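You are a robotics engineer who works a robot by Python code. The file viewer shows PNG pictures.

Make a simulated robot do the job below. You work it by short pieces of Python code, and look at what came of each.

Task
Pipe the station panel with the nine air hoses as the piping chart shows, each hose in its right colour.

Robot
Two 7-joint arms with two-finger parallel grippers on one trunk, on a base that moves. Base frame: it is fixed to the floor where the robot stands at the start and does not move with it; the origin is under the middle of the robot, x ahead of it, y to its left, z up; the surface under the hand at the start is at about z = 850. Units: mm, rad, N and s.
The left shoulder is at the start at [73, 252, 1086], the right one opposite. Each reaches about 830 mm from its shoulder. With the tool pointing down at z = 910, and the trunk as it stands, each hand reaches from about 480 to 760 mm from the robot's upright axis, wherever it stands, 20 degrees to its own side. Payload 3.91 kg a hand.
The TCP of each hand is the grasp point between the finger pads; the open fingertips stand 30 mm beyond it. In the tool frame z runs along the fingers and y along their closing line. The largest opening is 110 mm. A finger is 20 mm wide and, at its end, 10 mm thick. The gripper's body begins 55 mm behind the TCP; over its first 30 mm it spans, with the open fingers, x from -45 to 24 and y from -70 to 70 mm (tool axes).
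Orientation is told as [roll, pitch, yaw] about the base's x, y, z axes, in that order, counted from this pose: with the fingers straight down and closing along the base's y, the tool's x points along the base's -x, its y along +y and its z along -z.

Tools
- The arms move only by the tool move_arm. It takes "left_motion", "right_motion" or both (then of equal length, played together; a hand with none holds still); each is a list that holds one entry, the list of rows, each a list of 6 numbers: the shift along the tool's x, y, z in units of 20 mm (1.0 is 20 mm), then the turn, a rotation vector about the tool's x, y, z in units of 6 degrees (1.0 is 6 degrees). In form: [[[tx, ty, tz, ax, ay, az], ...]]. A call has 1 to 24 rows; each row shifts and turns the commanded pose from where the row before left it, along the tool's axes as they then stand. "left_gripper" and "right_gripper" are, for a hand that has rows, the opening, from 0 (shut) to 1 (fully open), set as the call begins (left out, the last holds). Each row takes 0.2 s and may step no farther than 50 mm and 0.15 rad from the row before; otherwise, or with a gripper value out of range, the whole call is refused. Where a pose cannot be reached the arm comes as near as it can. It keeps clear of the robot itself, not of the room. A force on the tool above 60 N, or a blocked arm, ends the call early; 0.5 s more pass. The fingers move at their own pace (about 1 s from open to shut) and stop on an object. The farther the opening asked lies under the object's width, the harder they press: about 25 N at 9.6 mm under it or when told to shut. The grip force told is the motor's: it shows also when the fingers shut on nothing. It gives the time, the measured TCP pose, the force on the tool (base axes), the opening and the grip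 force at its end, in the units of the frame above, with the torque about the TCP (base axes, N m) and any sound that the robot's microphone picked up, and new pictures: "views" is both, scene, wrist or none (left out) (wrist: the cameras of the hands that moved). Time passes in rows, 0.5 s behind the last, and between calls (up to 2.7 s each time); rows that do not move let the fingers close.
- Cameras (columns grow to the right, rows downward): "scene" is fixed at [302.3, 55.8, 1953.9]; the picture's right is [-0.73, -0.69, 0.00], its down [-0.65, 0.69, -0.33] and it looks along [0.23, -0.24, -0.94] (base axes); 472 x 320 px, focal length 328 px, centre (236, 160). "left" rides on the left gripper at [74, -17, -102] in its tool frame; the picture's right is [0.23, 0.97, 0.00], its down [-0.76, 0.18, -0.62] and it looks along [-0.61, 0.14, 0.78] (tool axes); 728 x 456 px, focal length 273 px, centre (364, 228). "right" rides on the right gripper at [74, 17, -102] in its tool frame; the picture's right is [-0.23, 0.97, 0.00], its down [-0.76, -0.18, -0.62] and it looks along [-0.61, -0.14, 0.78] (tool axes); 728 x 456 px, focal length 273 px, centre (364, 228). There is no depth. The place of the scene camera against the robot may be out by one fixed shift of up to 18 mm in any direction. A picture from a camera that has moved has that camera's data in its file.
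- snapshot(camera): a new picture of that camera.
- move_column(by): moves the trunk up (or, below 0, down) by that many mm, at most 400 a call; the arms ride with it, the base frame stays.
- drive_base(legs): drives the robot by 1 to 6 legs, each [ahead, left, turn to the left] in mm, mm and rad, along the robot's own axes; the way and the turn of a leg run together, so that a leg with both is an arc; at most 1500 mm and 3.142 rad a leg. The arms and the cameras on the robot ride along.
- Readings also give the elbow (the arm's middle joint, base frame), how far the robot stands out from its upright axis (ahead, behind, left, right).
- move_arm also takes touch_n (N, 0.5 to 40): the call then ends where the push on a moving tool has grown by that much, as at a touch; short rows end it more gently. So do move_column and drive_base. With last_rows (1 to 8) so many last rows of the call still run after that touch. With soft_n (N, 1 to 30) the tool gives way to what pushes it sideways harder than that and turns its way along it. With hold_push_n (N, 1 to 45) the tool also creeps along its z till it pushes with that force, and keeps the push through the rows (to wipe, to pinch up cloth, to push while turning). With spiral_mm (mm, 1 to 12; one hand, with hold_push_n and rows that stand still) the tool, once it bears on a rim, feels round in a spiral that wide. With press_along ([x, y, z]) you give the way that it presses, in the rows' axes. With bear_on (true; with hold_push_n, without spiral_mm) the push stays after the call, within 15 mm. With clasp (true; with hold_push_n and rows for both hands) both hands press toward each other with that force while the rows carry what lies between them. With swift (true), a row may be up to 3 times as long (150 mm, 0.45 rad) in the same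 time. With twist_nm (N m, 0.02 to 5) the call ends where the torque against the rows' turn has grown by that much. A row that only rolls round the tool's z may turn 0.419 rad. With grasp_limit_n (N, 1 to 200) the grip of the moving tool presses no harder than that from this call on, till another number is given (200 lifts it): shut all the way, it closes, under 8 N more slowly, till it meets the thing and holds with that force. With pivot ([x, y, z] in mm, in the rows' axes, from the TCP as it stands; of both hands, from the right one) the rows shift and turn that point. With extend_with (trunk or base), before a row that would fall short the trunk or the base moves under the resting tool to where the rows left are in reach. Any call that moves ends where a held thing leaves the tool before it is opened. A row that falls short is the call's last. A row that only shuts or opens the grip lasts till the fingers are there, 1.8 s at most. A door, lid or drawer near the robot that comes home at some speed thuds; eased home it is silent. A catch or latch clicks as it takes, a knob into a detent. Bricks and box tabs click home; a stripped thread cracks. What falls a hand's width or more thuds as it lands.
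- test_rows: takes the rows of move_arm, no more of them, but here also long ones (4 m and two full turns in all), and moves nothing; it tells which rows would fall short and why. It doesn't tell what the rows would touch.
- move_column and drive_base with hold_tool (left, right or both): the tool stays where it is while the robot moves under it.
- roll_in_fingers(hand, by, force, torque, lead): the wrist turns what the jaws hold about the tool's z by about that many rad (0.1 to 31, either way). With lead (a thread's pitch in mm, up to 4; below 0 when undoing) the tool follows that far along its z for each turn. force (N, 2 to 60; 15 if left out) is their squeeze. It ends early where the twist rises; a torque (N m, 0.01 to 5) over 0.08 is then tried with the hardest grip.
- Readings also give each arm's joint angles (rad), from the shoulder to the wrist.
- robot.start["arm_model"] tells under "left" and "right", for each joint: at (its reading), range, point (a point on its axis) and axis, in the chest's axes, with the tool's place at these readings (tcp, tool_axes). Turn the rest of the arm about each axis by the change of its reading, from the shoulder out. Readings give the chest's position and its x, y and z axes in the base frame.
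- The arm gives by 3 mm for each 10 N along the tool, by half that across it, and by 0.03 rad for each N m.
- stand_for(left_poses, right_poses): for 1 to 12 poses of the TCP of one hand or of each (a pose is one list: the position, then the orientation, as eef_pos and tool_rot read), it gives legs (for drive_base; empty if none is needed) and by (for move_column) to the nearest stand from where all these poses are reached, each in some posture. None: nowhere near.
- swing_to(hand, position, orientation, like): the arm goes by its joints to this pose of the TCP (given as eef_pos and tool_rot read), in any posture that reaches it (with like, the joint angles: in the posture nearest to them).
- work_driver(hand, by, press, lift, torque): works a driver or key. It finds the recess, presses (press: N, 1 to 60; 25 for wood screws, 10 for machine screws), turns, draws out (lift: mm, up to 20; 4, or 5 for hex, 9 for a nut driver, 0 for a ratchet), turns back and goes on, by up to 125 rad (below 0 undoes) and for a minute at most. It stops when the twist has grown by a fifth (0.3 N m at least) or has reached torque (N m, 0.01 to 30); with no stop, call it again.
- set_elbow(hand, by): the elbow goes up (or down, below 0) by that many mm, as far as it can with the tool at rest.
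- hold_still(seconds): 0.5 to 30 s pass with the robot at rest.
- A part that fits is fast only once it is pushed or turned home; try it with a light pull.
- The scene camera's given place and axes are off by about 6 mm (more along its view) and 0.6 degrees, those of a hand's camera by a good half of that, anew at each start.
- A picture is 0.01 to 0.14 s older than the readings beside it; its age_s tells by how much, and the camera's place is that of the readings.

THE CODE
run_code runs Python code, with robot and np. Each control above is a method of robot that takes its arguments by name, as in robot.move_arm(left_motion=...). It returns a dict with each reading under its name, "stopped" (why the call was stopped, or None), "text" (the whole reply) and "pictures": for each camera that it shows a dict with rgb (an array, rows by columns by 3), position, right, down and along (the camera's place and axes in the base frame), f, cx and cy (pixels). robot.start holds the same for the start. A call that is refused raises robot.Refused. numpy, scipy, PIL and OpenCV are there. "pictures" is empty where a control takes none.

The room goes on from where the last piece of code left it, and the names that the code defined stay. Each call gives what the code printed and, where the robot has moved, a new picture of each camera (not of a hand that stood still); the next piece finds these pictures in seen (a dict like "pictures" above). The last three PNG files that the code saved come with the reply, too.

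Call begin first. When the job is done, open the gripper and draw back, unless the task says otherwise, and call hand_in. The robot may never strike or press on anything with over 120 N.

Request:
begin()

```text
The code runs in /workdir/runs/start0.
clock: 0.0
left_eef_pos: [426.7, -66.4, 1126.0]
left_tool_rot: [0.001, 0.0, -0.001]
left_ft_force: [0.3, -0.4, -0.5]
left_ft_torque: [0.0, 0.0, -0.02]
left_gripper_width: 109.8
left_finger_force: 0.0
left_joint angles: [2.456, -0.01, -1.272, 1.4, -1.26, 1.906, -1.625]
left_elbow: [383.8, 219.7, 1206.1]
right_eef_pos: [280.0, -379.6, 1175.9]
right_tool_rot: [0.0, -0.002, -0.001]
right_ft_force: [0.4, 0.3, -0.2]
right_ft_torque: [0.02, 0.0, -0.01]
right_gripper_width: 109.7
right_finger_force: 0.0
right_joint angles: [0.946, 2.161, 0.243, 2.103, 2.417, -1.803, 0.583]
right_elbow: [25.3, -521.0, 1270.8]
trunk travel left (down, up): [-350.0, 164.0]
robot x, y, heading: [-0.4, -2.9, 0.001]
stands out: [478.0, 306.0, 313.0, 606.0]
chest position: [55.0, -0.3, 1097.1]
chest axes: [[0.8595, 0.0, -0.5112], [0.0, 1.0, 0.0], [0.5112, 0.0, 0.8595]]
at 0 s; pictures: scene, right, left
```

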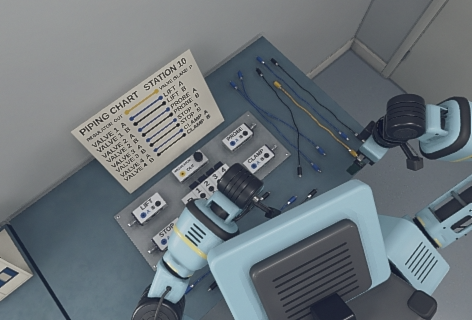

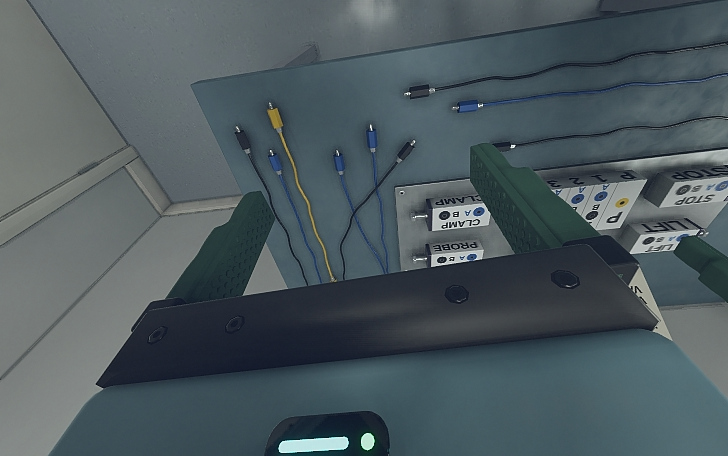

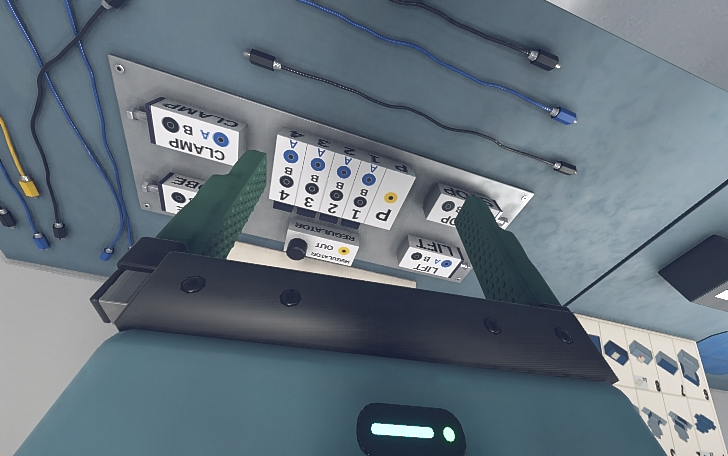

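```python
from PIL import Image
import os
print(robot.start.keys())
print(robot.start['arm_model'])
for k,p in robot.start['pictures'].items():
    print(k,{a:b for a,b in p.items() if a!='rgb'})
im=Image.fromarray(robot.start['pictures']['scene']['rgb'])
im.crop((60,40,240,200)).resize((1080,960),Image.LANCZOS).save('a.png')
im.resize((1416,960),Image.LANCZOS).save('b.png')
```

```text
dict_keys(['stopped', 'text', 'clock', 'left_eef_pos', 'left_tool_rot', 'left_ft_force', 'left_ft_torque', 'left_gripper_width', 'left_finger_force', 'left_joint angles', 'left_elbow', 'right_eef_pos', 'right_tool_rot', 'right_ft_force', 'right_ft_torque', 'right_gripper_width', 'right_finger_force', 'right_joint angles', 'right_elbow', 'trunk travel left (down, up)', 'robot x, y, heading', 'stands out', 'chest position', 'chest axes', 'pictures', 'arm_model'])
{'left': {'at': [2.45498, -0.00995, -1.27165, 1.40045, -1.25943, 1.90503, -1.62508], 'range': [[-1.15192, 2.96706], [-0.40143, 2.56563], [-2.56563, 2.56563], [0.03491, 2.51327], [-2.86234, 2.86234], [-2.00713, 2.00713], [-3.00197, 3.00197]], 'point': [[20.0, 182.0, 0.0], [20.0, 252.0, 0.0], [83.3, 251.0, 77.2], [224.0, 220.0, 262.7], [231.8, 131.9, 315.0], [206.1, -65.2, 379.3], [234.2, -65.2, 332.1]], 'axis': [[0.0, -1.0, 0.0], [-0.7733, 0.0, 0.634], [-0.6339, 0.0099, -0.7733], [0.7371, -0.2948, -0.6081], [0.1231, 0.9434, -0.3081], [0.8583, 0.0546, 0.5102], [-0.511, -0.0004, 0.8596]], 'slides': [False, False, False, False, False, False, False], 'tcp': [303.2, -65.1, 216.0], 'tool_axes': [[-0.8596, -0.0003, -0.511], [-0.0004, 1.0, 0.0002], [0.511, 0.0004, -0.8596]]}, 'right': {'at': [0.94597, 2.16124, 0.24225, 2.10242, 2.41728, -1.8038, 0.58364], 'range': [[-1.15192, 2.96706], [-0.40143, 2.56563], [-2.56563, 2.56563], [0.03491, 2.51327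], [-2.86234, 2.86234], [-2.00713, 2.00713], [-3.00197, 3.00197]], 'point': [[20.0, -182.0, 0.0], [20.0, -252.0, 0.0], [-25.1, -334.9, 32.5], [-118.1, -524.4, 135.5], [-66.7, -491.2, 218.0], [54.3, -379.2, 346.3], [82.5, -379.2, 299.1]], 'axis': [[0.0, -1.0, 0.0], [-0.585, 0.0, -0.811], [-0.4516, -0.8307, 0.3257], [-0.7944, 0.5405, 0.2772], [0.5791, 0.5362, 0.6141], [0.4734, -0.8344, 0.2821], [0.512, 0.0002, -0.859]], 'slides': [False, False, False, False, False, False, False], 'tcp': [151.6, -379.1, 183.1], 'tool_axes': [[-0.859, 0.0, -0.512], [-0.0001, 1.0, 0.0002], [0.512, 0.0002, -0.859]]}}
scene {'position': array([ 302.3,   55.8, 1953.9]), 'right': array([-0.7262, -0.6875,  0.    ]), 'down': array([-0.649 ,  0.6855, -0.33  ]), 'along': array([ 0.2269, -0.2397, -0.944 ]), 'f': 327.7, 'cx': 236.0, 'cy': 160.0, 'age_s': 0.035}
right {'position': array([ 207.2, -361.7, 1278. ]), 'right': array([2.274e-01, 9.738e-01, 2.000e-04]), 'down': array([ 0.7601, -0.1776,  0.6252]), 'along': array([ 0.6088, -0.1421, -0.7806]), 'f': 273.2, 'cx': 364.0, 'cy': 228.0, 'age_s': 0.039}
left {'position': array([ 353.1,  -83.1, 1228.3]), 'right': array([-2.282e-01,  9.736e-01,  5.000e-04]), 'down': array([0.7622, 0.1783, 0.6222]), 'along': array([ 0.6057,  0.1424, -0.7829]), 'f': 273.2, 'cx': 364.0, 'cy': 228.0, 'age_s': 0.032}
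at 0 s; pictures: a.png, b.png
```

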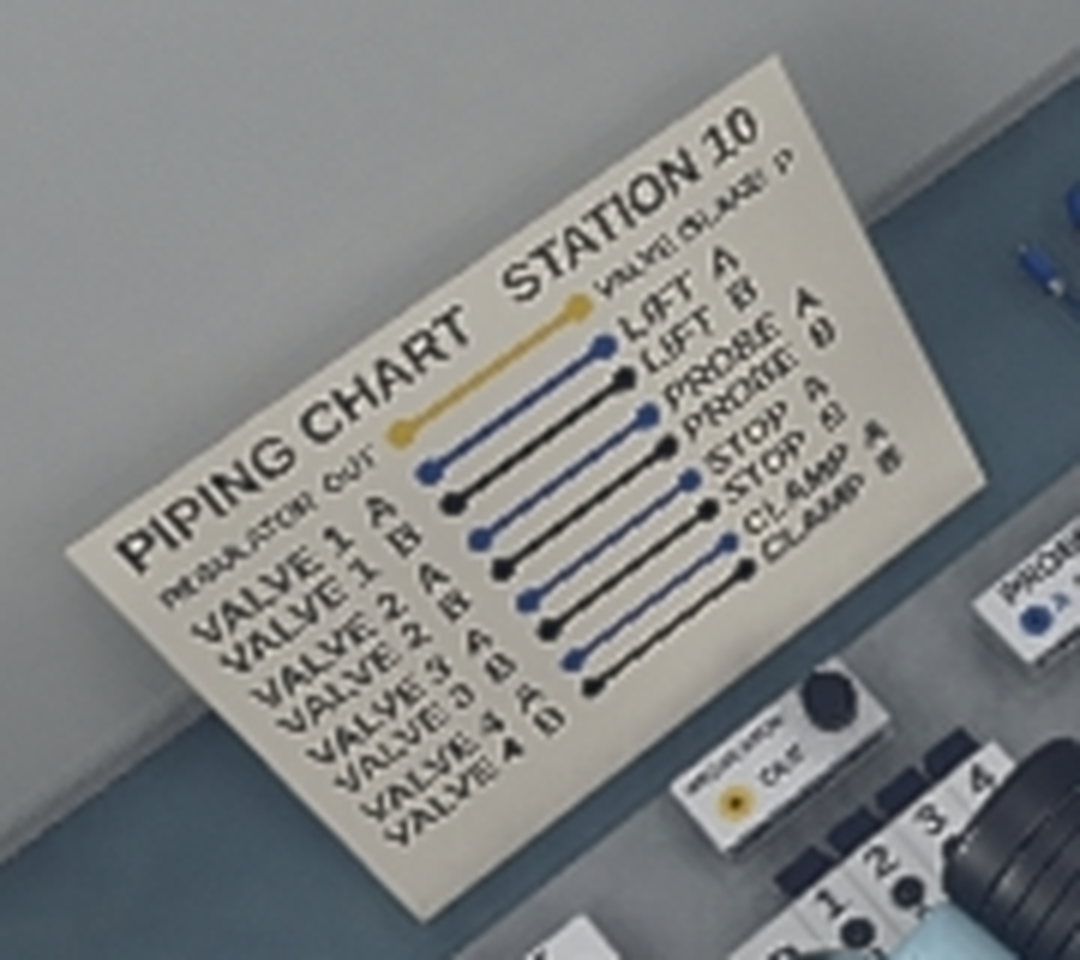

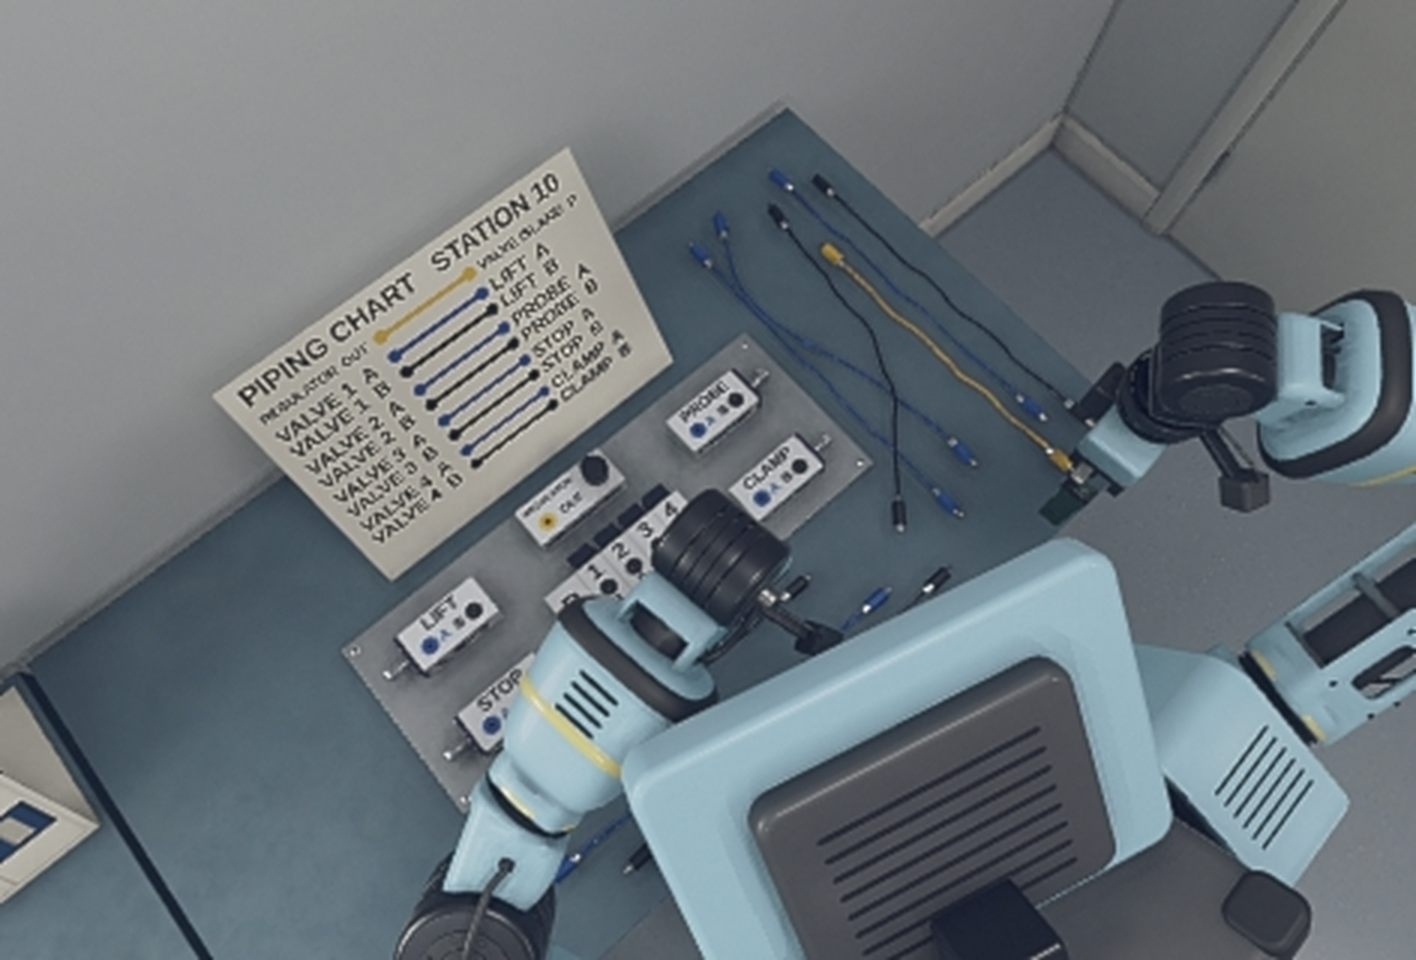

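```python
import time, cv2
from scipy.spatial.transform import Rotation as Rot, Slerp
R0=np.diag([-1.,1,-1])
def rpy2R(r): return Rot.from_euler('xyz',r).as_matrix()@R0
def R2rpy(R): return Rot.from_matrix(R@R0.T).as_euler('xyz')
S={'last':robot.start}
def upd(r):
    S['last']=r; return r
def pose(h):
    r=S['last']; return np.array(r[h+'_eef_pos'],float), rpy2R(r[h+'_tool_rot'])
def ray(p,u,v):
    d=p['along']+p['right']*(u-p['cx'])/p['f']+p['down']*(v-p['cy'])/p['f']
    return np.array(p['position'],float), d/np.linalg.norm(d)
def onz(p,u,v,z):
    o,d=ray(p,u,v); return o+d*(z-o[2])/d[2]
def proj(p,X):
    d=np.array(X,float)-p['position']; z=d@p['along']
    return np.array([p['cx']+p['f']*(d@p['right'])/z, p['cy']+p['f']*(d@p['down'])/z]).T
def tri(obs):
    A=np.zeros((3,3));b=np.zeros(3)
    for p,u,v in obs:
        o,d=ray(p,u,v);M=np.eye(3)-np.outer(d,d);A+=M;b+=M@o
    X=np.linalg.solve(A,b)
    return X,[np.round(proj(p,X)-[u,v],1) for p,u,v in obs]
np.set_printoptions(precision=2,suppress=True,linewidth=160)
P0=robot.start['pictures']
sc=P0['scene']
for n,(u,v) in dict(b1far=(700,255),b2far=(720,225),k1far=(777,215),b3far=(780,180),k2far=(823,185),yfar=(832,255),k1n=(898,512),bn=(950,503),bn2=(962,453),bn3=(1035,410),yn=(1058,460),c1=(745,335),c2=(872,465),c3=(343,652),tab=(785,105),chL=(392,580),chR=(672,362)).items():
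    print(n,onz(sc,u/3,v/3,855))
print(tri([(P0['left'],120,68),(P0['right'],402,192),(sc,861/3,463/3)]))
print(tri([(P0['left'],221,139),(P0['right'],479,212),(sc,762/3,498/3)]))
print(tri([(P0['left'],391,198),(P0['right'],621,203)]))
print(tri([(P0['left'],262,59),(P0['right'],500,147)]))
```

```text
b1far [ 784.82 -438.93  855.  ]
b2far [ 796.93 -489.42  855.  ]
k1far [ 753.24 -551.75  855.  ]
b3far [ 786.74 -594.75  855.  ]
k2far [ 740.18 -628.03  855.  ]
yfar [ 661.45 -555.74  855.  ]
k1n [ 377.6  -347.34  855.  ]
bn [ 340.35 -397.86  855.  ]
bn2 [ 369.41 -456.84  855.  ]
bn3 [ 339.98 -561.62  855.  ]
yn [ 280.68 -528.55  855.  ]
c1 [ 664.73 -394.25  855.  ]
c2 [ 437.66 -371.19  855.  ]
c3 [722.42 204.43 855.  ]
tab [ 863.19 -689.71  855.  ]
chL [745.55 113.14 855.  ]
chR [ 704.96 -304.84  855.  ]
(array([ 458.65, -352.35,  869.52]), [array([-11.3, -10.1]), array([ 0.4, -2.3]), array([-3.7, -1. ])])
(array([ 504.26, -231.59,  905.25]), [array([-8.4, -5.9]), array([ 2. , -2.3]), array([-2.9, -0.7])])
(array([552.76,   3.12, 891.31]), [array([-0.7,  1. ]), array([ 0.4, -1. ])])
(array([ 423.49, -188.93,  856.27]), [array([-0.2,  0.5]), array([ 0.1, -0.4])])
at 0 s; pictures: none, as the robot has not moved
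```

```python
def mkrows(p0,Ra,p1,Rb,step=30,astep=0.12,nmin=1):
    ang=np.linalg.norm(Rot.from_matrix(Ra.T@Rb).as_rotvec())
    n=int(max(nmin,np.ceil(np.linalg.norm(p1-p0)/step),np.ceil(ang/astep)))
    rv=Rot.from_matrix(Ra.T@Rb).as_rotvec()/n
    dR=Rot.from_rotvec(rv).as_matrix()
    rows=[];R=Ra.copy()
    for i in range(n):
        t=R.T@((p1-p0)/n)
        rows.append([float(x) for x in list(t/20)+list(rv/np.radians(6))])
        R=R@dR
    return rows
def brief(r,h):
    print(h,'pos',np.array(r[h+'_eef_pos']),'rot',np.round(r[h+'_tool_rot'],3).tolist(),'F',r[h+'_ft_force'],'w',r[h+'_gripper_width'],'g',r[h+'_finger_force'],'stop',r['stopped'])
def mv(h,rows,grip=None,views=None,**kw):
    a={h+'_motion':[rows]}
    if grip is not None:a[h+'_gripper']=float(grip)
    if views:a['views']=views
    return upd(robot.move_arm(**a,**kw))
def goto(h,p=None,R=None,grip=None,step=30,astep=0.12,q=False,**kw):
    p0,Ra=pose(h)
    p=p0 if p is None else np.array(p,float)
    if R is None:R=Ra
    elif np.ndim(R)==1:R=rpy2R(R)
    rows=mkrows(p0,Ra,p,R,step,astep)
    for i in range(0,len(rows),24):
        r=mv(h,rows[i:i+24],grip,**kw)
        if r['stopped']:break
    if not q:brief(r,h)
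    return r
def test(h,wps):
    p0,Ra=pose(h);rows=[]
    for p,R in wps:
        p=np.array(p,float)
        if np.ndim(R)==1:R=rpy2R(R)
        rows+=mkrows(p0,Ra,p,R,1e4,3);p0,Ra=p,R
    return robot.test_rows(**{h+'_motion':[rows]})
def snap(c):
    r=robot.snapshot(camera=c)
    return r['pictures'][c]
r=test('left',[([520,-60,1150],[0,-0.6,0])]);print(r)
r=robot.snapshot(camera='left');print(r.keys(), r['text'])
```

```text
{'stopped': None, 'text': 'every row is in reach', 'every row is in reach': '', 'pictures': {}}
dict_keys(['stopped', 'text', 'taken', 'pictures']) taken
at 0 s; pictures: scene
```

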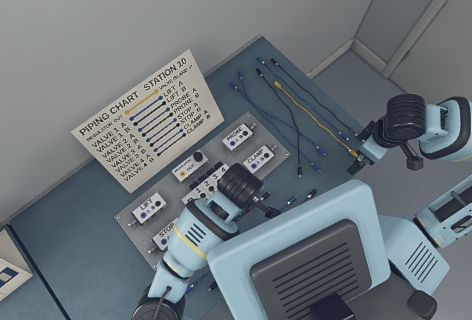

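```python
for z in (1000,1050,1100):
    a=onz(sc,215/3,395/3,z);b=onz(sc,568/3,148/3,z);print(a,b,np.linalg.norm(a-b))
r=goto('left',[560,-90,1120],[0,-0.95,0],views='wrist')
print(r['text'])
pc=r['pictures']['left']
Image.fromarray(pc['rgb'][::-1,::-1]).resize((1456,912),Image.LANCZOS).save('a.png')
```

```text
[ 976.65  103.52 1000.  ] [ 931.87 -371.9  1000.  ] 477.52211149482525
[ 941.31  101.02 1050.  ] [ 898.87 -349.48 1050.  ] 452.492123472243
[ 905.96   98.52 1100.  ] [ 865.87 -327.06 1100.  ] 427.46213544966076
left pos [ 559.6  -88.8 1120.4] rot [0.005, -0.949, -0.009] F [0.2, -0.9, 0.3] w 109.8 g 0.0 stop None
clock: 2.1
left_eef_pos: [559.6, -88.8, 1120.4]
left_tool_rot: [0.005, -0.949, -0.009]
left_ft_force: [0.2, -0.9, 0.3]
left_ft_torque: [-0.02, -0.01, 0.0]
left_gripper_width: 109.8
left_finger_force: 0.0
left_joint angles: [2.569, -0.01, -1.623, 1.562, -2.058, 1.524, -1.55]
left_elbow: [369.8, 219.6, 1233.0]
right_eef_pos: [280.0, -379.7, 1175.9]
right_tool_rot: [0.0, -0.002, -0.001]
right_ft_force: [0.2, 0.1, -0.1]
right_ft_torque: [-0.03, 0.0, 0.01]
right_gripper_width: 109.7
right_finger_force: 0.1
right_joint angles: [0.946, 2.161, 0.241, 2.103, 2.417, -1.803, 0.585]
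right_elbow: [22.5, -525.7, 1274.2]
left joints allow a turn about the tool's z of: [1.571, -5.061]
trunk travel left (down, up): [-350.0, 164.0]
robot x, y, heading: [-0.4, -2.9, 0.001]
stands out: [590.0, 306.0, 308.0, 606.0]
chest position: [54.9, -0.3, 1097.5]
chest axes: [[0.8597, 0.0, -0.5108], [0.0, 1.0, 0.0], [0.5108, 0.0, 0.8597]]
at 2 s; pictures: scene, left, a.png
```

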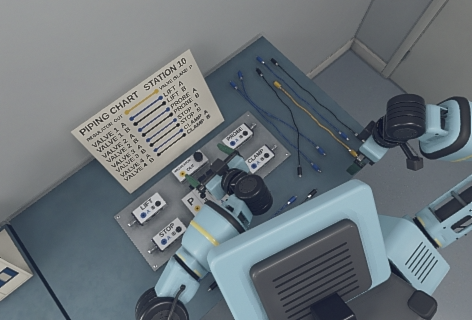

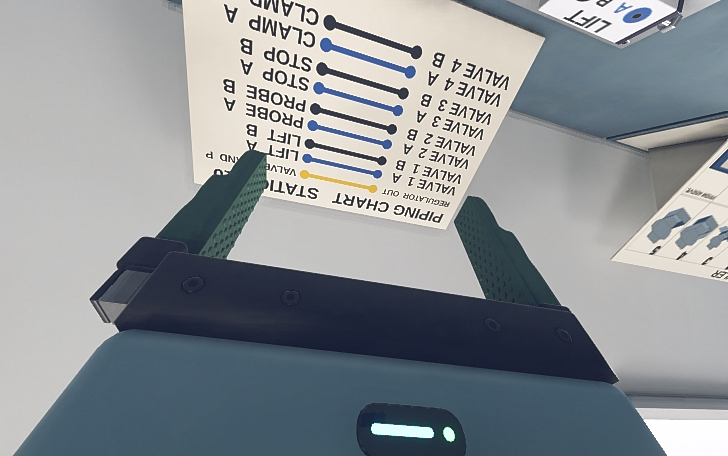

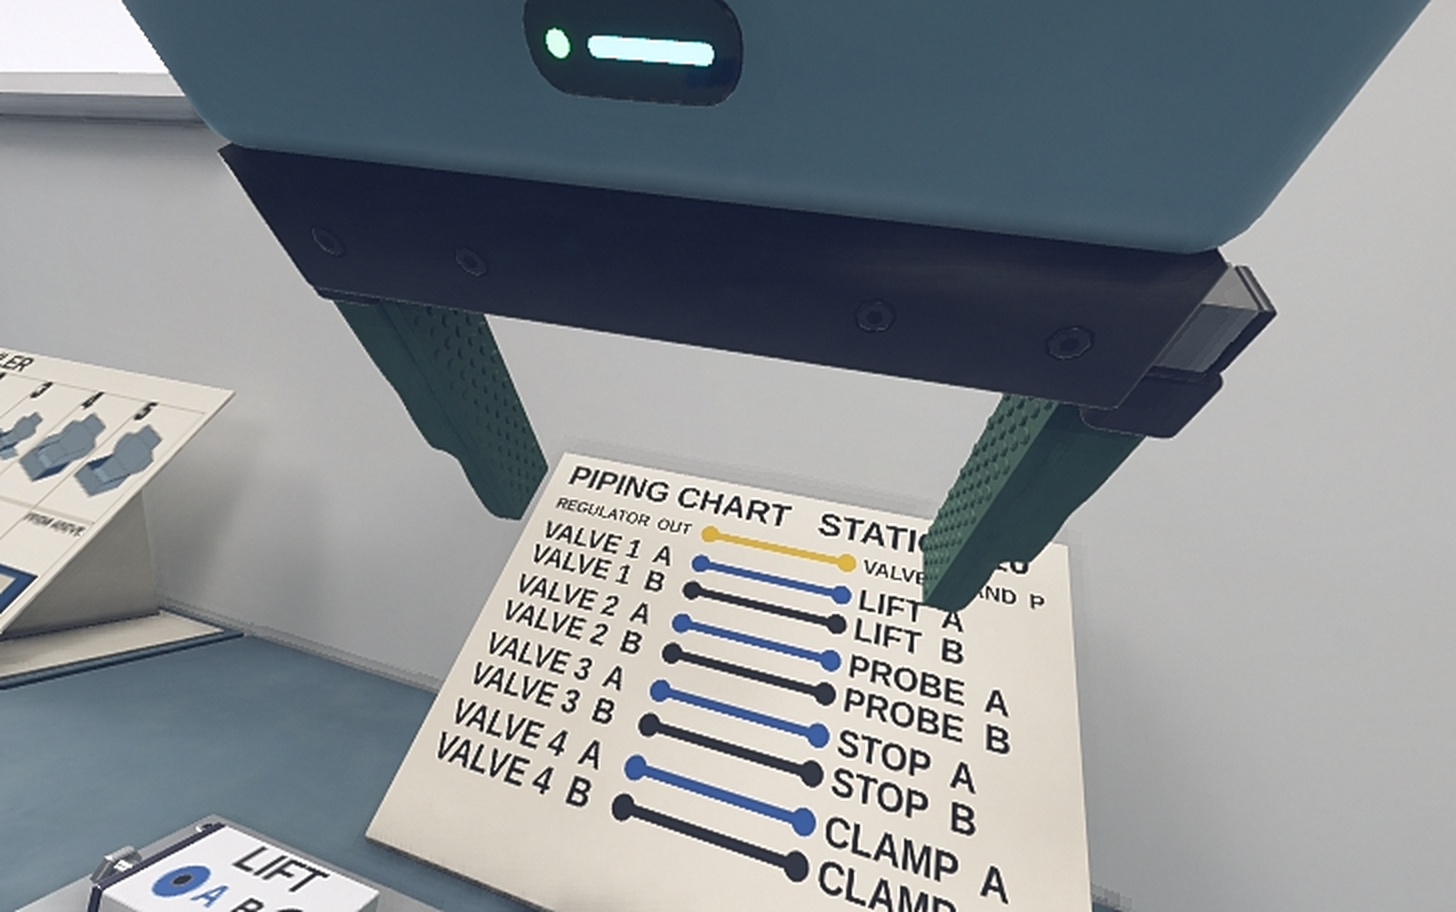

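```python
DB=[]
def rec(h,tag=''):
    r=upd(robot.hold_still(seconds=0.5))
    p=dict(snap(h)); p['tcp'],p['R']=pose(h); p['hand']=h; p['tag']=tag
    DB.append(p); return p
def show(p,name='a.png',s=2,box=None,flip=False):
    im=Image.fromarray(p['rgb'])
    if box: im=im.crop(box)
    im=im.resize((int(im.width*s),int(im.height*s)),Image.LANCZOS)
    if flip: im=im.rotate(180)
    im.save(name)
goto('left',[540,-70,1040],[0,0.1,0]); show(rec('left'),'a.png')
goto('left',[560,100,1010],[0,0.1,0]); show(rec('left'),'b.png')
print(test('left',[([540,-230,1020],[0,0.1,-0.3])])['text'])
```

```text
left pos [ 540.8  -69.1 1040.6] rot [-0.009, 0.103, 0.0] F [0.4, 0.0, 0.2] w 109.8 g 0.1 stop None
left pos [ 560.3  100.6 1011.3] rot [-0.001, 0.102, 0.004] F [-0.3, 0.5, 0.2] w 109.8 g 0.1 stop None
left hand would fall short: row 1 (row 1: the arm would meet the robot's body; short by 145.0 mm and 0.122 rad; no clear posture reaches the last pose from here; it does with the base 0.0 mm ahead and -200.0 to the left; with extend_with the robot looks for a place from which the rows are in reach)
at 7 s; pictures: scene, left, a.png, b.png
```

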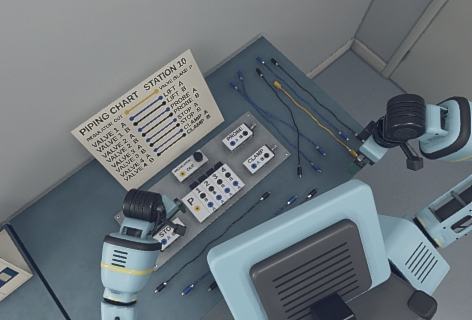

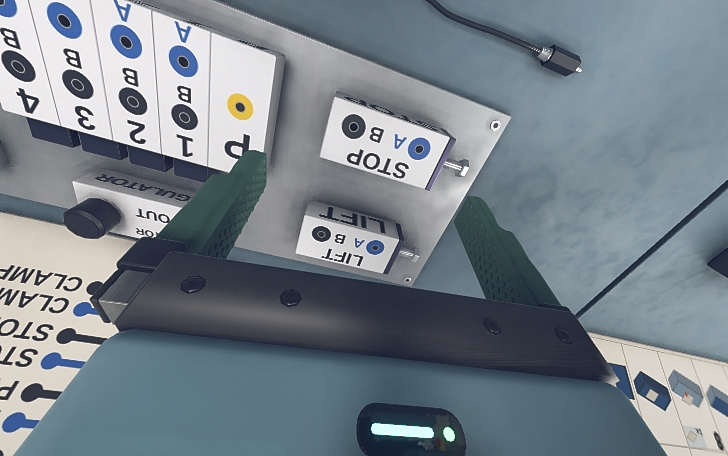

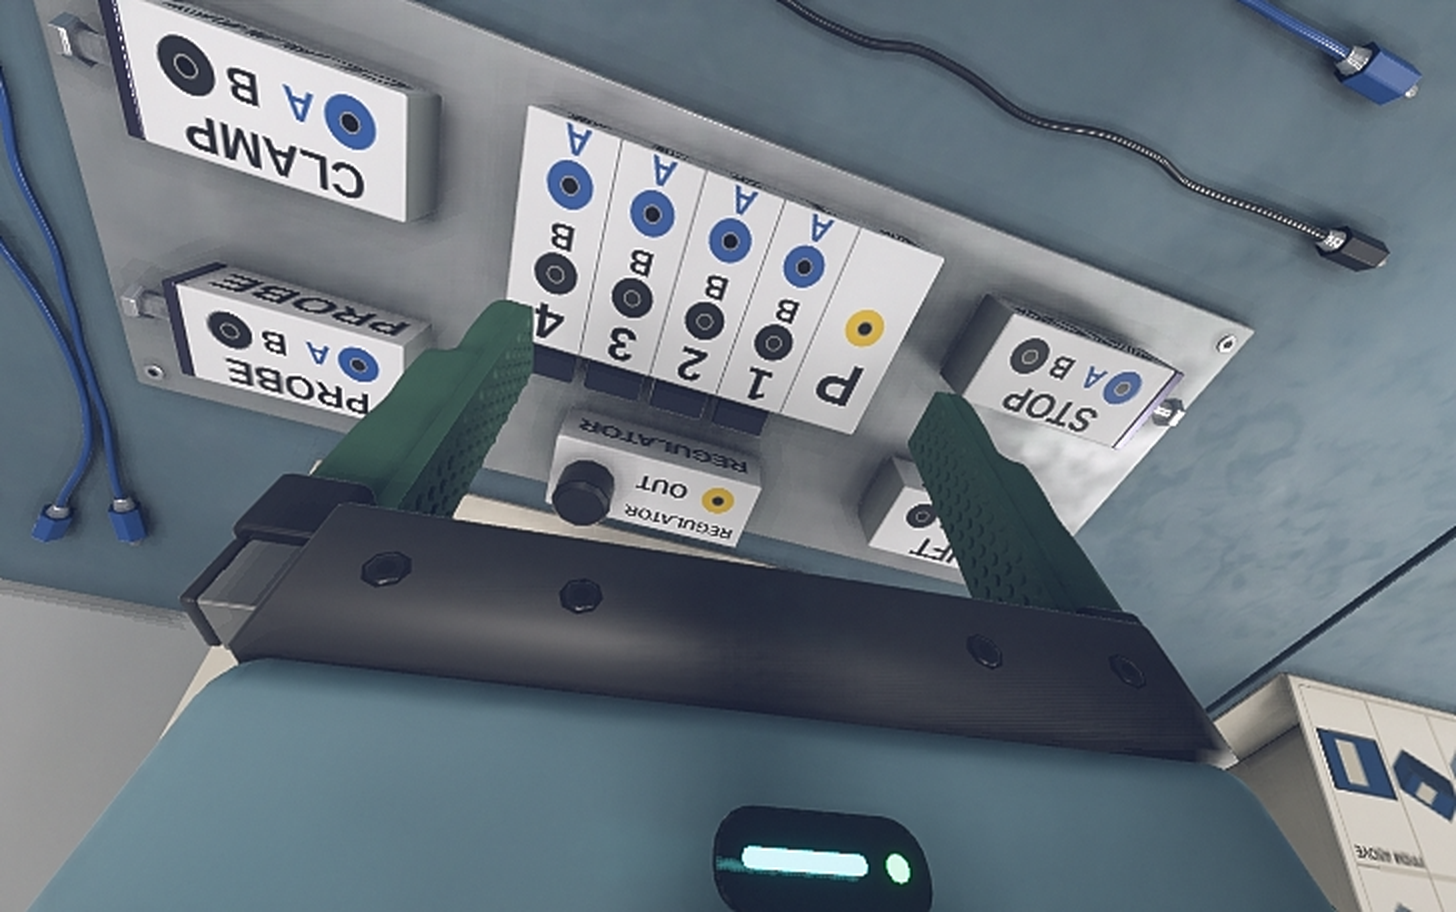

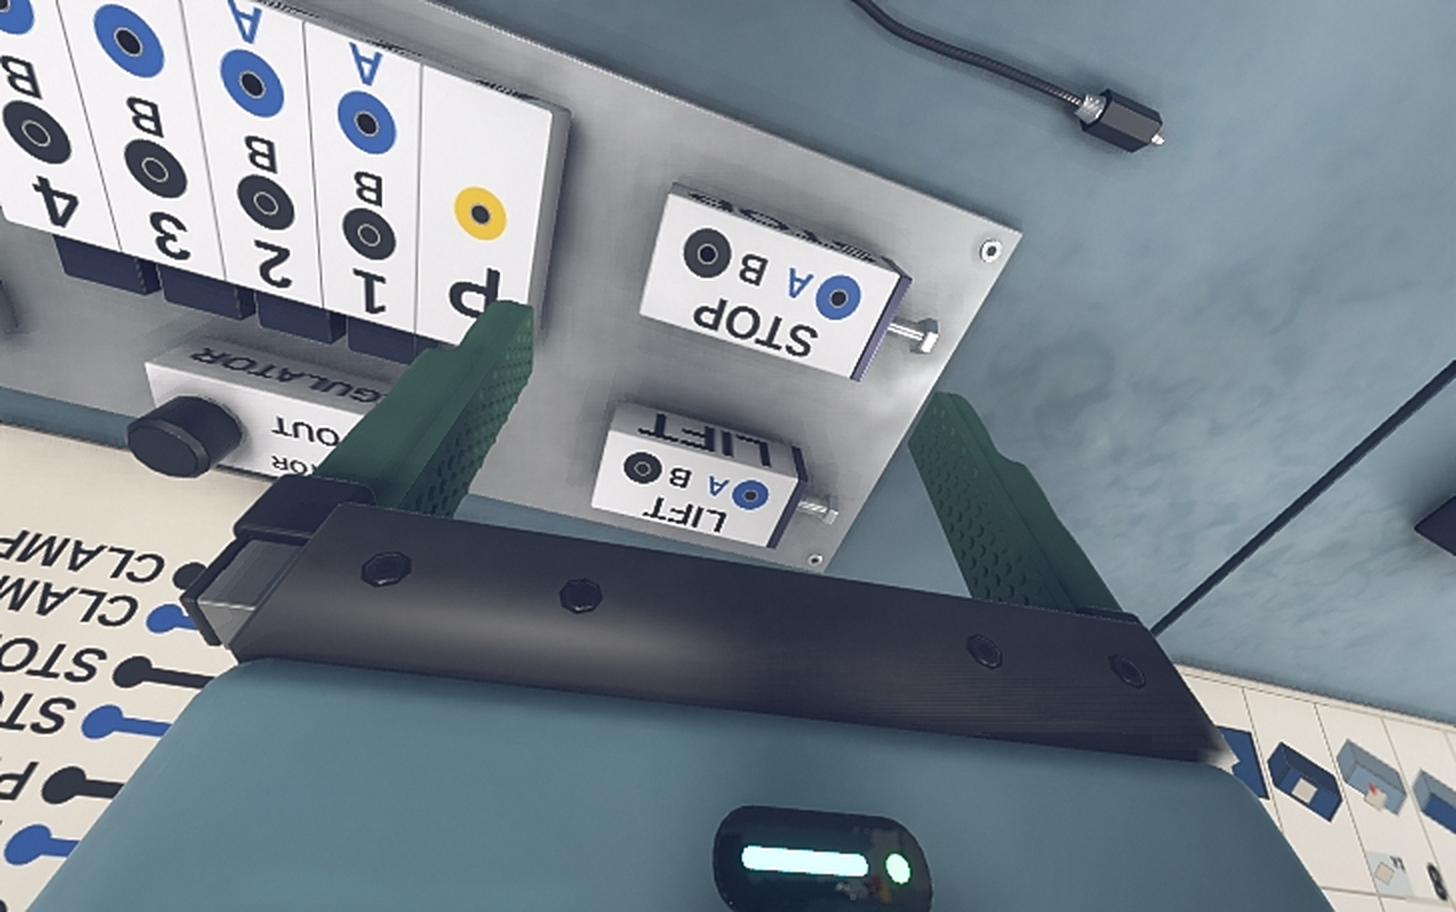

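```python
a,b=DB[0],DB[1]
pa={'P':(865,328),'1A':(804,267),'1B':(773,342),'2A':(730,240),'2B':(704,321),'3A':(652,214),'3B':(632,298),'4A':(570,185),'4B':(555,273),'STOPA':(1122,387),'STOPB':(1030,356),'LIFTB':(922,516),'OUT':(718,500),'CLAMPA':(350,121),'CLAMPB':(186,65),'PROBEA':(358,364),'PROBEB':(229,330)}
pb={'P':(480,214),'1A':(367,123),'1B':(369,234),'2A':(252,84),'2B':(266,202),'3A':(129,41),'3B':(156,168),'4B':(37,132),'STOPA':(838,298),'STOPB':(707,253),'LIFTB':(642,468),'LIFTA':(750,495)}
PORT={}
for k in pa:
    if k in pb:
        X,e=tri([(a,pa[k][0]/2,pa[k][1]/2),(b,pb[k][0]/2,pb[k][1]/2)]);print(k,X,e);PORT[k]=X
print(tri([(a,1353/2,248/2),(b,1122/2,121/2)]),tri([(a,1388/2,263/2),(b,1164/2,140/2)]),tri([(a,1318/2,237/2),(b,1082/2,104/2)]))
print(tri([(a,1255/2,331/2),(b,1022/2,235/2)]))
show(b,'a.png',8,(520,25,600,85))
show(a,'b.png',8,(640,5,728,65))
```

```text
P [551.91   3.39 888.93] [array([-0.,  0.]), array([-0.,  0.])]
1A [530.54 -34.97 888.36] [array([ 0.1, -0.2]), array([-0. ,  0.4])]
1B [569.43 -38.88 887.8 ] [array([ 0. , -0.1]), array([-0. ,  0.2])]
2A [527.16 -71.34 888.01] [array([-0. ,  0.1]), array([ 0., -0.])]
2B [566.33 -74.94 887.76] [array([ 0.1, -0.5]), array([-0. ,  0.7])]
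3A [ 524.07 -107.45  887.78] [array([ 0.1, -0.4]), array([0.1, 0.7])]
3B [ 563.03 -110.88  887.7 ] [array([ 0.1, -0.5]), array([0. , 0.8])]
4B [ 559.84 -147.52  887.24] [array([ 0.1, -0.3]), array([0.1, 0.5])]
STOPA [551.75 148.9  889.14] [array([-0.1,  0.3]), array([ 0.1, -0.3])]
STOPB [546.47  91.14 889.61] [array([ 0., -0.]), array([-0. ,  0.1])]
LIFTB [656.01  80.98 889.58] [array([ 0. , -0.3]), array([-0.1,  0.4])]
(array([463.21, 251.  , 853.84]), [array([-0.5,  0.5]), array([ 0.5, -0.6])]) (array([465.61, 268.96, 859.53]), [array([-0.8,  0.6]), array([ 0.7, -0.8])]) (array([461.96, 233.23, 849.5 ]), [array([ 0.2, -0.2]), array([-0.2,  0.3])])
(array([513.45, 231.73, 856.05]), [array([-0.4,  0.4]), array([ 0.3, -0.5])])
at 7 s; pictures: a.png, b.png
```

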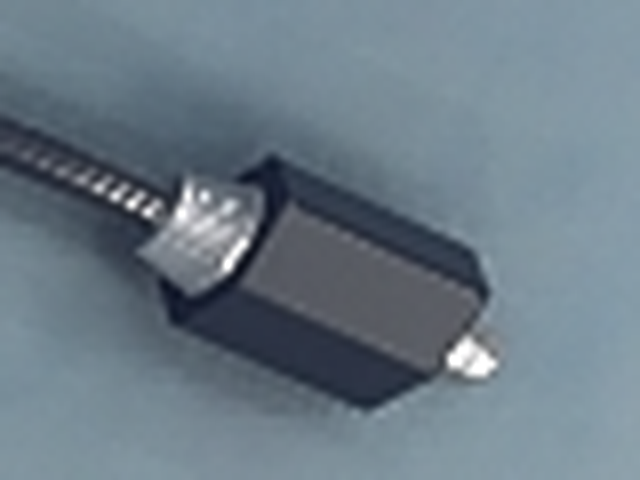

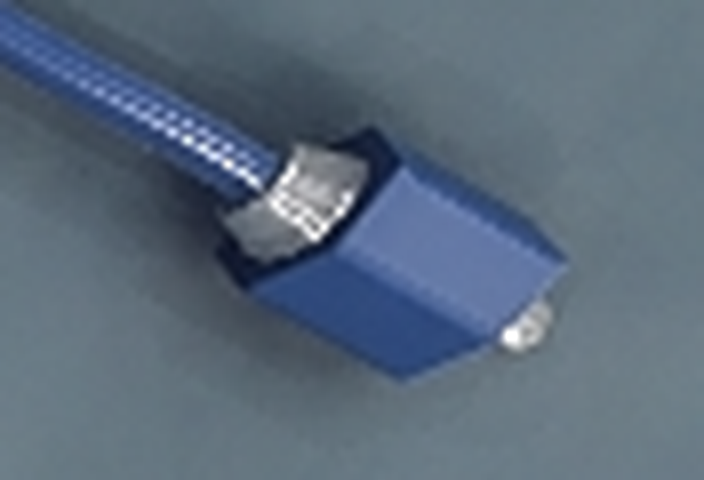

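```python
for k in pa:
    if k not in PORT: PORT[k]=onz(a,pa[k][0]/2,pa[k][1]/2,888)
PORT['LIFTA']=onz(b,750/2,495/2,889)
for k in PORT: print(k,PORT[k])
def ortho(p,c,half,res,z=None,hy=None):
    # image: up = +x, left = +y
    z=c[2] if z is None else z
    hy=hy or half
    nx=int(2*half/res);ny=int(2*hy/res)
    xs=c[0]+half-(np.arange(nx)+.5)*res; ys=c[1]+hy-(np.arange(ny)+.5)*res
    X,Y=np.meshgrid(xs,ys,indexing='ij')
    W=np.stack([X,Y,np.full_like(X,z)],-1).reshape(-1,3)
    d=W-p['position'];zz=d@p['along']
    u=p['cx']+p['f']*(d@p['right'])/zz-.5;v=p['cy']+p['f']*(d@p['down'])/zz-.5
    u[zz<1]=-99
    return cv2.remap(p['rgb'],u.reshape(nx,ny).astype('f4'),v.reshape(nx,ny).astype('f4'),cv2.INTER_CUBIC)
def samp(p,W):
    d=W-p['position'];zz=d@p['along']
    u=p['cx']+p['f']*(d@p['right'])/zz-.5;v=p['cy']+p['f']*(d@p['down'])/zz-.5
    u[zz<1]=-99
    return cv2.remap(p['rgb'].astype('f4'),u.astype('f4'),v.astype('f4'),cv2.INTER_LINEAR)
t=[ortho(a,PORT[k],18,0.15) for k in ['P','1A','1B','4A','CLAMPB']]
t2=[ortho(b,PORT[k],18,0.15) for k in ['P','1A','1B','STOPA','LIFTB']]
Image.fromarray(np.vstack([np.hstack(t),np.hstack(t2)])).save('a.png')
```

```text
P [551.91   3.39 888.93]
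1A [530.54 -34.97 888.36]
1B [569.43 -38.88 887.8 ]
2A [527.16 -71.34 888.01]
2B [566.33 -74.94 887.76]
3A [ 524.07 -107.45  887.78]
3B [ 563.03 -110.88  887.7 ]
4B [ 559.84 -147.52  887.24]
STOPA [551.75 148.9  889.14]
STOPB [546.47  91.14 889.61]
LIFTB [656.01  80.98 889.58]
4A [ 520.99 -143.52  888.  ]
OUT [673.09 -43.74 888.  ]
CLAMPA [ 517.78 -231.57  888.  ]
CLAMPB [ 512.76 -289.94  888.  ]
PROBEA [ 628.42 -241.52  888.  ]
PROBEB [ 623.58 -300.06  888.  ]
LIFTA [661.11 138.68 889.  ]
at 7 s; pictures: a.png
```

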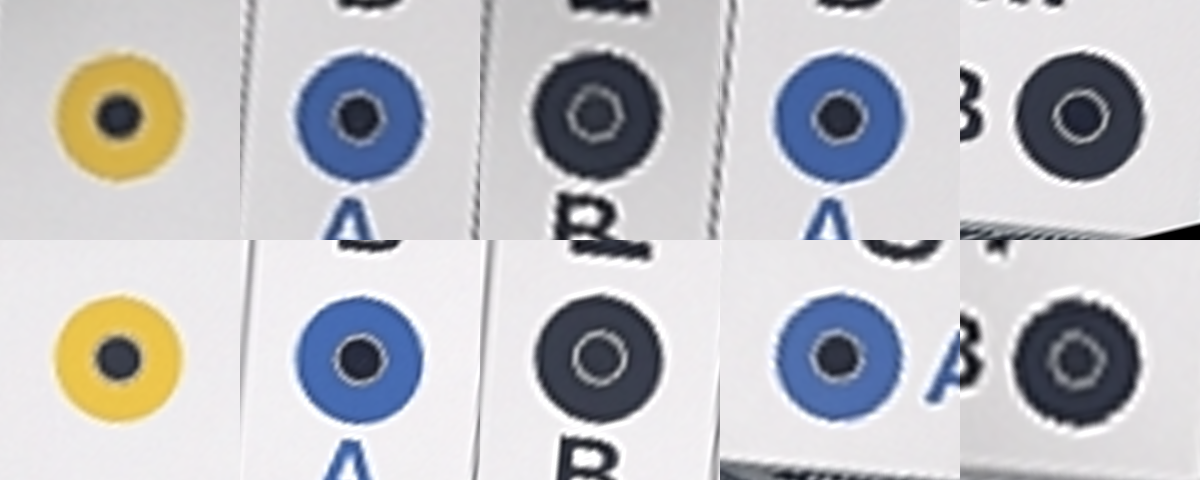

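```python
def ring(p,X):
    c=np.array(X,float).copy()
    uv=proj(p,c)
    if (c-p['position'])@p['along']<30 or not(12<uv[0]<716 and 12<uv[1]<300): return None
    th=np.linspace(0,2*np.pi,60,endpoint=False)
    for it,(ra,rb) in enumerate([(4.5,15),(6,13),(8,11.5),(8.5,11)]):
        rs=np.arange(ra,rb,0.1)
        W=c+np.stack([np.outer(np.cos(th),rs),np.outer(np.sin(th),rs),np.zeros((len(th),len(rs)))],-1)
        I=samp(p,W).min(-1)
        g=np.gradient(cv2.GaussianBlur(I,(0,0),sigmaX=3,sigmaY=0.01),axis=1)
        j=g[:,2:-2].argmax(1)+2; gm=g[np.arange(len(th)),j]
        pts=np.stack([np.cos(th)*rs[j],np.sin(th)*rs[j]],1)
        ok=gm>0.4*np.median(gm)
        for k in range(5):
            A=np.c_[2*pts[ok],np.ones(ok.sum())];s=np.linalg.lstsq(A,(pts[ok]**2).sum(1),rcond=None)[0]
            rad=np.sqrt(max(s[2]+s[0]**2+s[1]**2,1e-6));e=np.linalg.norm(pts-s[:2],axis=1)-rad
            ok=(np.abs(e)<max(0.25,2*np.median(np.abs(e))))&(gm>0.4*np.median(gm))
            if ok.sum()<10:return None
        c[:2]+=s[:2]
    rms=np.sqrt(np.mean(e[ok]**2))
    if ok.sum()<48 or rms>0.25 or abs(rad-9.6)>0.6 or np.median(gm)<2.5: return None
    return proj(p,c),rad,rms,c
def safe_goto(h,p,R,**kw):
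    t=test(h,[(p,R)])['text']
    if 'every row' not in t:
        print('SKIP',p,R,t[:200]);return None
    return goto(h,p,R,**kw)
for p_,r_ in [([620,90,1010],[0,0.3,0.0]),([600,30,1010],[0,0.2,-0.7]),([580,-20,1020],[0,0.1,-1.3]),([560,-40,1010],[0.4,0,-0.8]),([560,0,1010],[0,-0.2,0.0]),([560,20,1010],[-0.3,0.1,0.6]),([560,40,1020],[0,0.1,1.2]),([600,-40,1040],[-0.2,0.3,0.2])]:
    if safe_goto('left',p_,r_):
        p=rec('left'); d={k:ring(p,PORT[k]) for k in PORT}
        print([ (k,round(v[1],1)) for k,v in d.items() if v])
```

```text
left pos [ 620.2   88.9 1009.3] rot [0.002, 0.305, -0.005] F [0.3, -0.3, 0.1] w 109.8 g 0.0 stop None
[('P', np.float64(9.6)), ('1B', np.float64(9.7)), ('2B', np.float64(9.6)), ('3B', np.float64(9.7)), ('4B', np.float64(9.7)), ('STOPA', np.float64(9.5)), ('STOPB', np.float64(9.5)), ('LIFTB', np.float64(9.5)), ('LIFTA', np.float64(9.5))]
left pos [ 599.    29.7 1011.2] rot [0.004, 0.196, -0.701] F [0.8, -0.1, 1.1] w 109.8 g 0.1 stop None
[('P', np.float64(9.5)), ('1A', np.float64(9.6)), ('2A', np.float64(9.6)), ('3A', np.float64(9.7)), ('STOPA', np.float64(9.6)), ('STOPB', np.float64(9.6)), ('LIFTB', np.float64(9.6)), ('4A', np.float64(9.7)), ('CLAMPA', np.float64(9.6)), ('LIFTA', np.float64(9.6))]
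SKIP [580, -20, 1020] [0, 0.1, -1.3] left hand would fall short: row 1 (row 1: joint 6, 7 at its end (1 is at the shoulder); short by 53.0 mm and 0.611 rad; another posture of the arm reaches the last pose; with extend_with the robot loo
left pos [ 560.9  -40.4 1009.7] rot [0.401, -0.002, -0.795] F [-0.1, 0.1, 0.2] w 109.8 g 0.0 stop None
[('P', np.float64(9.6)), ('1A', np.float64(9.7)), ('1B', np.float64(9.7)), ('2A', np.float64(9.7)), ('2B', np.float64(9.7)), ('3A', np.float64(9.7)), ('LIFTB', np.float64(9.6)), ('4A', np.float64(9.7)), ('OUT', np.float64(9.6)), ('CLAMPA', np.float64(9.6))]
left pos [ 559.9    0.8 1008.3] rot [-0.002, -0.204, -0.005] F [0.3, 0.8, 0.7] w 109.8 g 0.0 stop None
[('P', np.float64(9.6)), ('1A', np.float64(9.7)), ('1B', np.float64(9.7)), ('2A', np.float64(9.8)), ('2B', np.float64(9.8)), ('3B', np.float64(9.8)), ('4B', np.float64(9.8)), ('STOPA', np.float64(9.7)), ('STOPB', np.float64(9.7)), ('LIFTB', np.float64(9.6)), ('OUT', np.float64(9.6))]
left pos [ 560.1   19.6 1011.6] rot [-0.303, 0.096, 0.603] F [-0.5, 0.5, 0.1] w 109.8 g 0.1 stop None
[('P', np.float64(9.6)), ('1A', np.float64(9.6)), ('1B', np.float64(9.6)), ('2A', np.float64(9.6)), ('2B', np.float64(9.6)), ('3B', np.float64(9.7)), ('LIFTB', np.float64(9.5))]
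left pos [ 558.7   40.  1019.7] rot [0.006, 0.099, 1.205] F [0.0, -0.6, -0.4] w 109.8 g 0.0 stop None
[('P', np.float64(9.6)), ('1A', np.float64(9.6)), ('1B', np.float64(9.7)), ('STOPA', np.float64(9.5)), ('STOPB', np.float64(9.6)), ('OUT', np.float64(9.7)), ('LIFTA', np.float64(9.6))]
left pos [ 600.7  -38.7 1041.6] rot [-0.203, 0.295, 0.198] F [0.1, 0.1, 0.5] w 109.8 g 0.2 stop None
[('P', np.float64(9.5)), ('1A', np.float64(9.5)), ('1B', np.float64(9.5)), ('2A', np.float64(9.6)), ('2B', np.float64(9.6)), ('3A', np.float64(9.6)), ('3B', np.float64(9.7)), ('4B', np.float64(9.7)), ('STOPA', np.float64(9.5)), ('STOPB', np.float64(9.5)), ('LIFTB', np.float64(9.5)), ('4A', np.float64(9.7)), ('OUT', np.float64(9.6)), ('PROBEA', np.float64(9.5)), ('PROBEB', np.float64(9.5))]
at 23 s; pictures: scene, left
```

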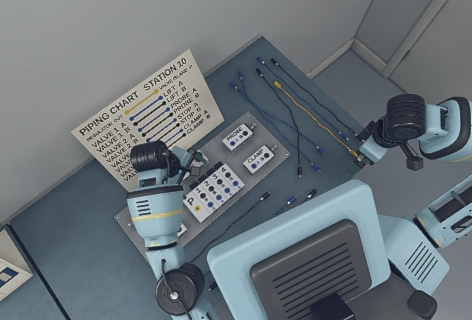

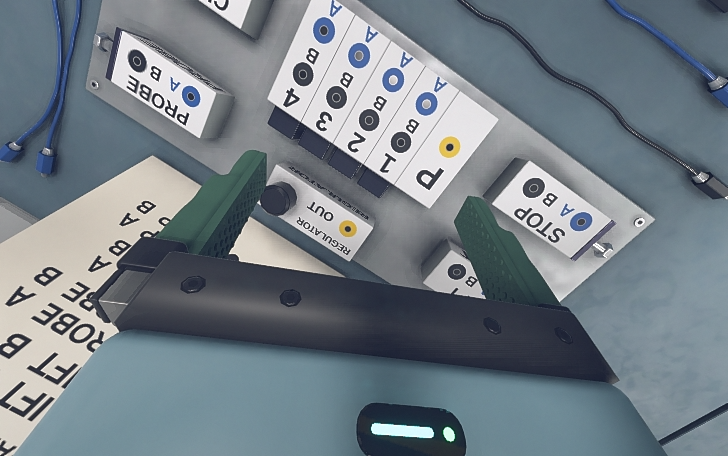

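```python
safe_goto('left',[480,330,1120],[0,0,0])
for p_,r_ in [([540,-240,1040],[0,0.1,0]),([600,-260,1010],[0,0.3,0.0]),([600,-200,1010],[0,0.2,0.7]),([560,-140,1010],[-0.4,0,0.8]),([560,-140,1010],[0,-0.2,0.0]),([560,-160,1010],[0.3,0.1,-0.6]),([560,-220,1020],[0,0.1,-1.2]),([600,-110,1040],[0.2,0.3,-0.2]),([560,-70,1030],[0,0.0,0.3])]:
    if safe_goto('right',p_,r_):
        p=rec('right'); d={k:ring(p,PORT[k]) for k in PORT}
        print([ k for k,v in d.items() if v], S['last']['right_joint angles'])
```

```text
left pos [ 482.3  330.3 1120.6] rot [-0.001, 0.002, -0.005] F [0.1, -1.2, -0.3] w 109.8 g 0.0 stop None
right pos [ 539.9 -240.2 1038. ] rot [-0.001, 0.103, -0.001] F [0.0, 0.2, -0.3] w 109.7 g 0.0 stop None
['P', '1A', '1B', '2A', '2B', '3A', '3B', '4B', 'LIFTB', '4A', 'CLAMPA', 'CLAMPB', 'PROBEB'] [-0.4, 2.517, 1.037, 1.515, 2.147, -1.56, 0.728]
SKIP [600, -260, 1010] [0, 0.3, 0.0] right hand would fall short: row 1 (row 1: joint 2 at its end (1 is at the shoulder); short by 28.0 mm and 0.087 rad; another posture of the arm reaches the last pose; with extend_with the robot looks
SKIP [600, -200, 1010] [0, 0.2, 0.7] right hand would fall short: row 1 (row 1: joint 2 at its end (1 is at the shoulder); short by 46.0 mm and 0.401 rad; another posture of the arm reaches the last pose; with extend_with the robot looks
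SKIP [560, -140, 1010] [-0.4, 0, 0.8] right hand would fall short: row 1 (row 1: joint 2 at its end (1 is at the shoulder); short by 61.0 mm and 0.506 rad; another posture of the arm reaches the last pose; with extend_with the robot looks
SKIP [560, -140, 1010] [0, -0.2, 0.0] right hand would fall short: row 1 (row 1: joint 2 at its end (1 is at the shoulder); short by 14.0 mm and 0.035 rad; another posture of the arm reaches the last pose; with extend_with the robot looks
right pos [ 559.8 -159.3 1012.2] rot [0.302, 0.105, -0.604] F [-0.5, -0.1, 0.1] w 109.7 g 0.1 stop None
['1B', '2A', '2B', '3A', '3B', '4B', '4A', 'OUT', 'CLAMPA', 'CLAMPB', 'PROBEA'] [-0.494, 2.499, 1.101, 1.625, 2.143, -1.148, 1.428]
right pos [ 561.5 -221.1 1020.3] rot [-0.001, 0.093, -1.197] F [0.9, 0.8, -0.1] w 109.7 g 0.0 stop None
['4B', '4A', 'CLAMPA', 'CLAMPB', 'PROBEA', 'PROBEB'] [-0.478, 2.519, 1.084, 1.496, 2.114, -1.445, 1.927]
SKIP [600, -110, 1040] [0.2, 0.3, -0.2] right hand would fall short: row 1 (row 1: joint 2 at its end (1 is at the shoulder); short by 78.0 mm and 0.663 rad; another posture of the arm reaches the last pose; with extend_with the robot looks
SKIP [560, -70, 1030] [0, 0.0, 0.3] right hand would fall short: row 1 (row 1: joint 2 at its end (1 is at the shoulder); short by 110.0 mm and 1.082 rad; another posture of the arm reaches the last pose; with extend_with the robot look
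at 33 s; pictures: scene, right, left
```

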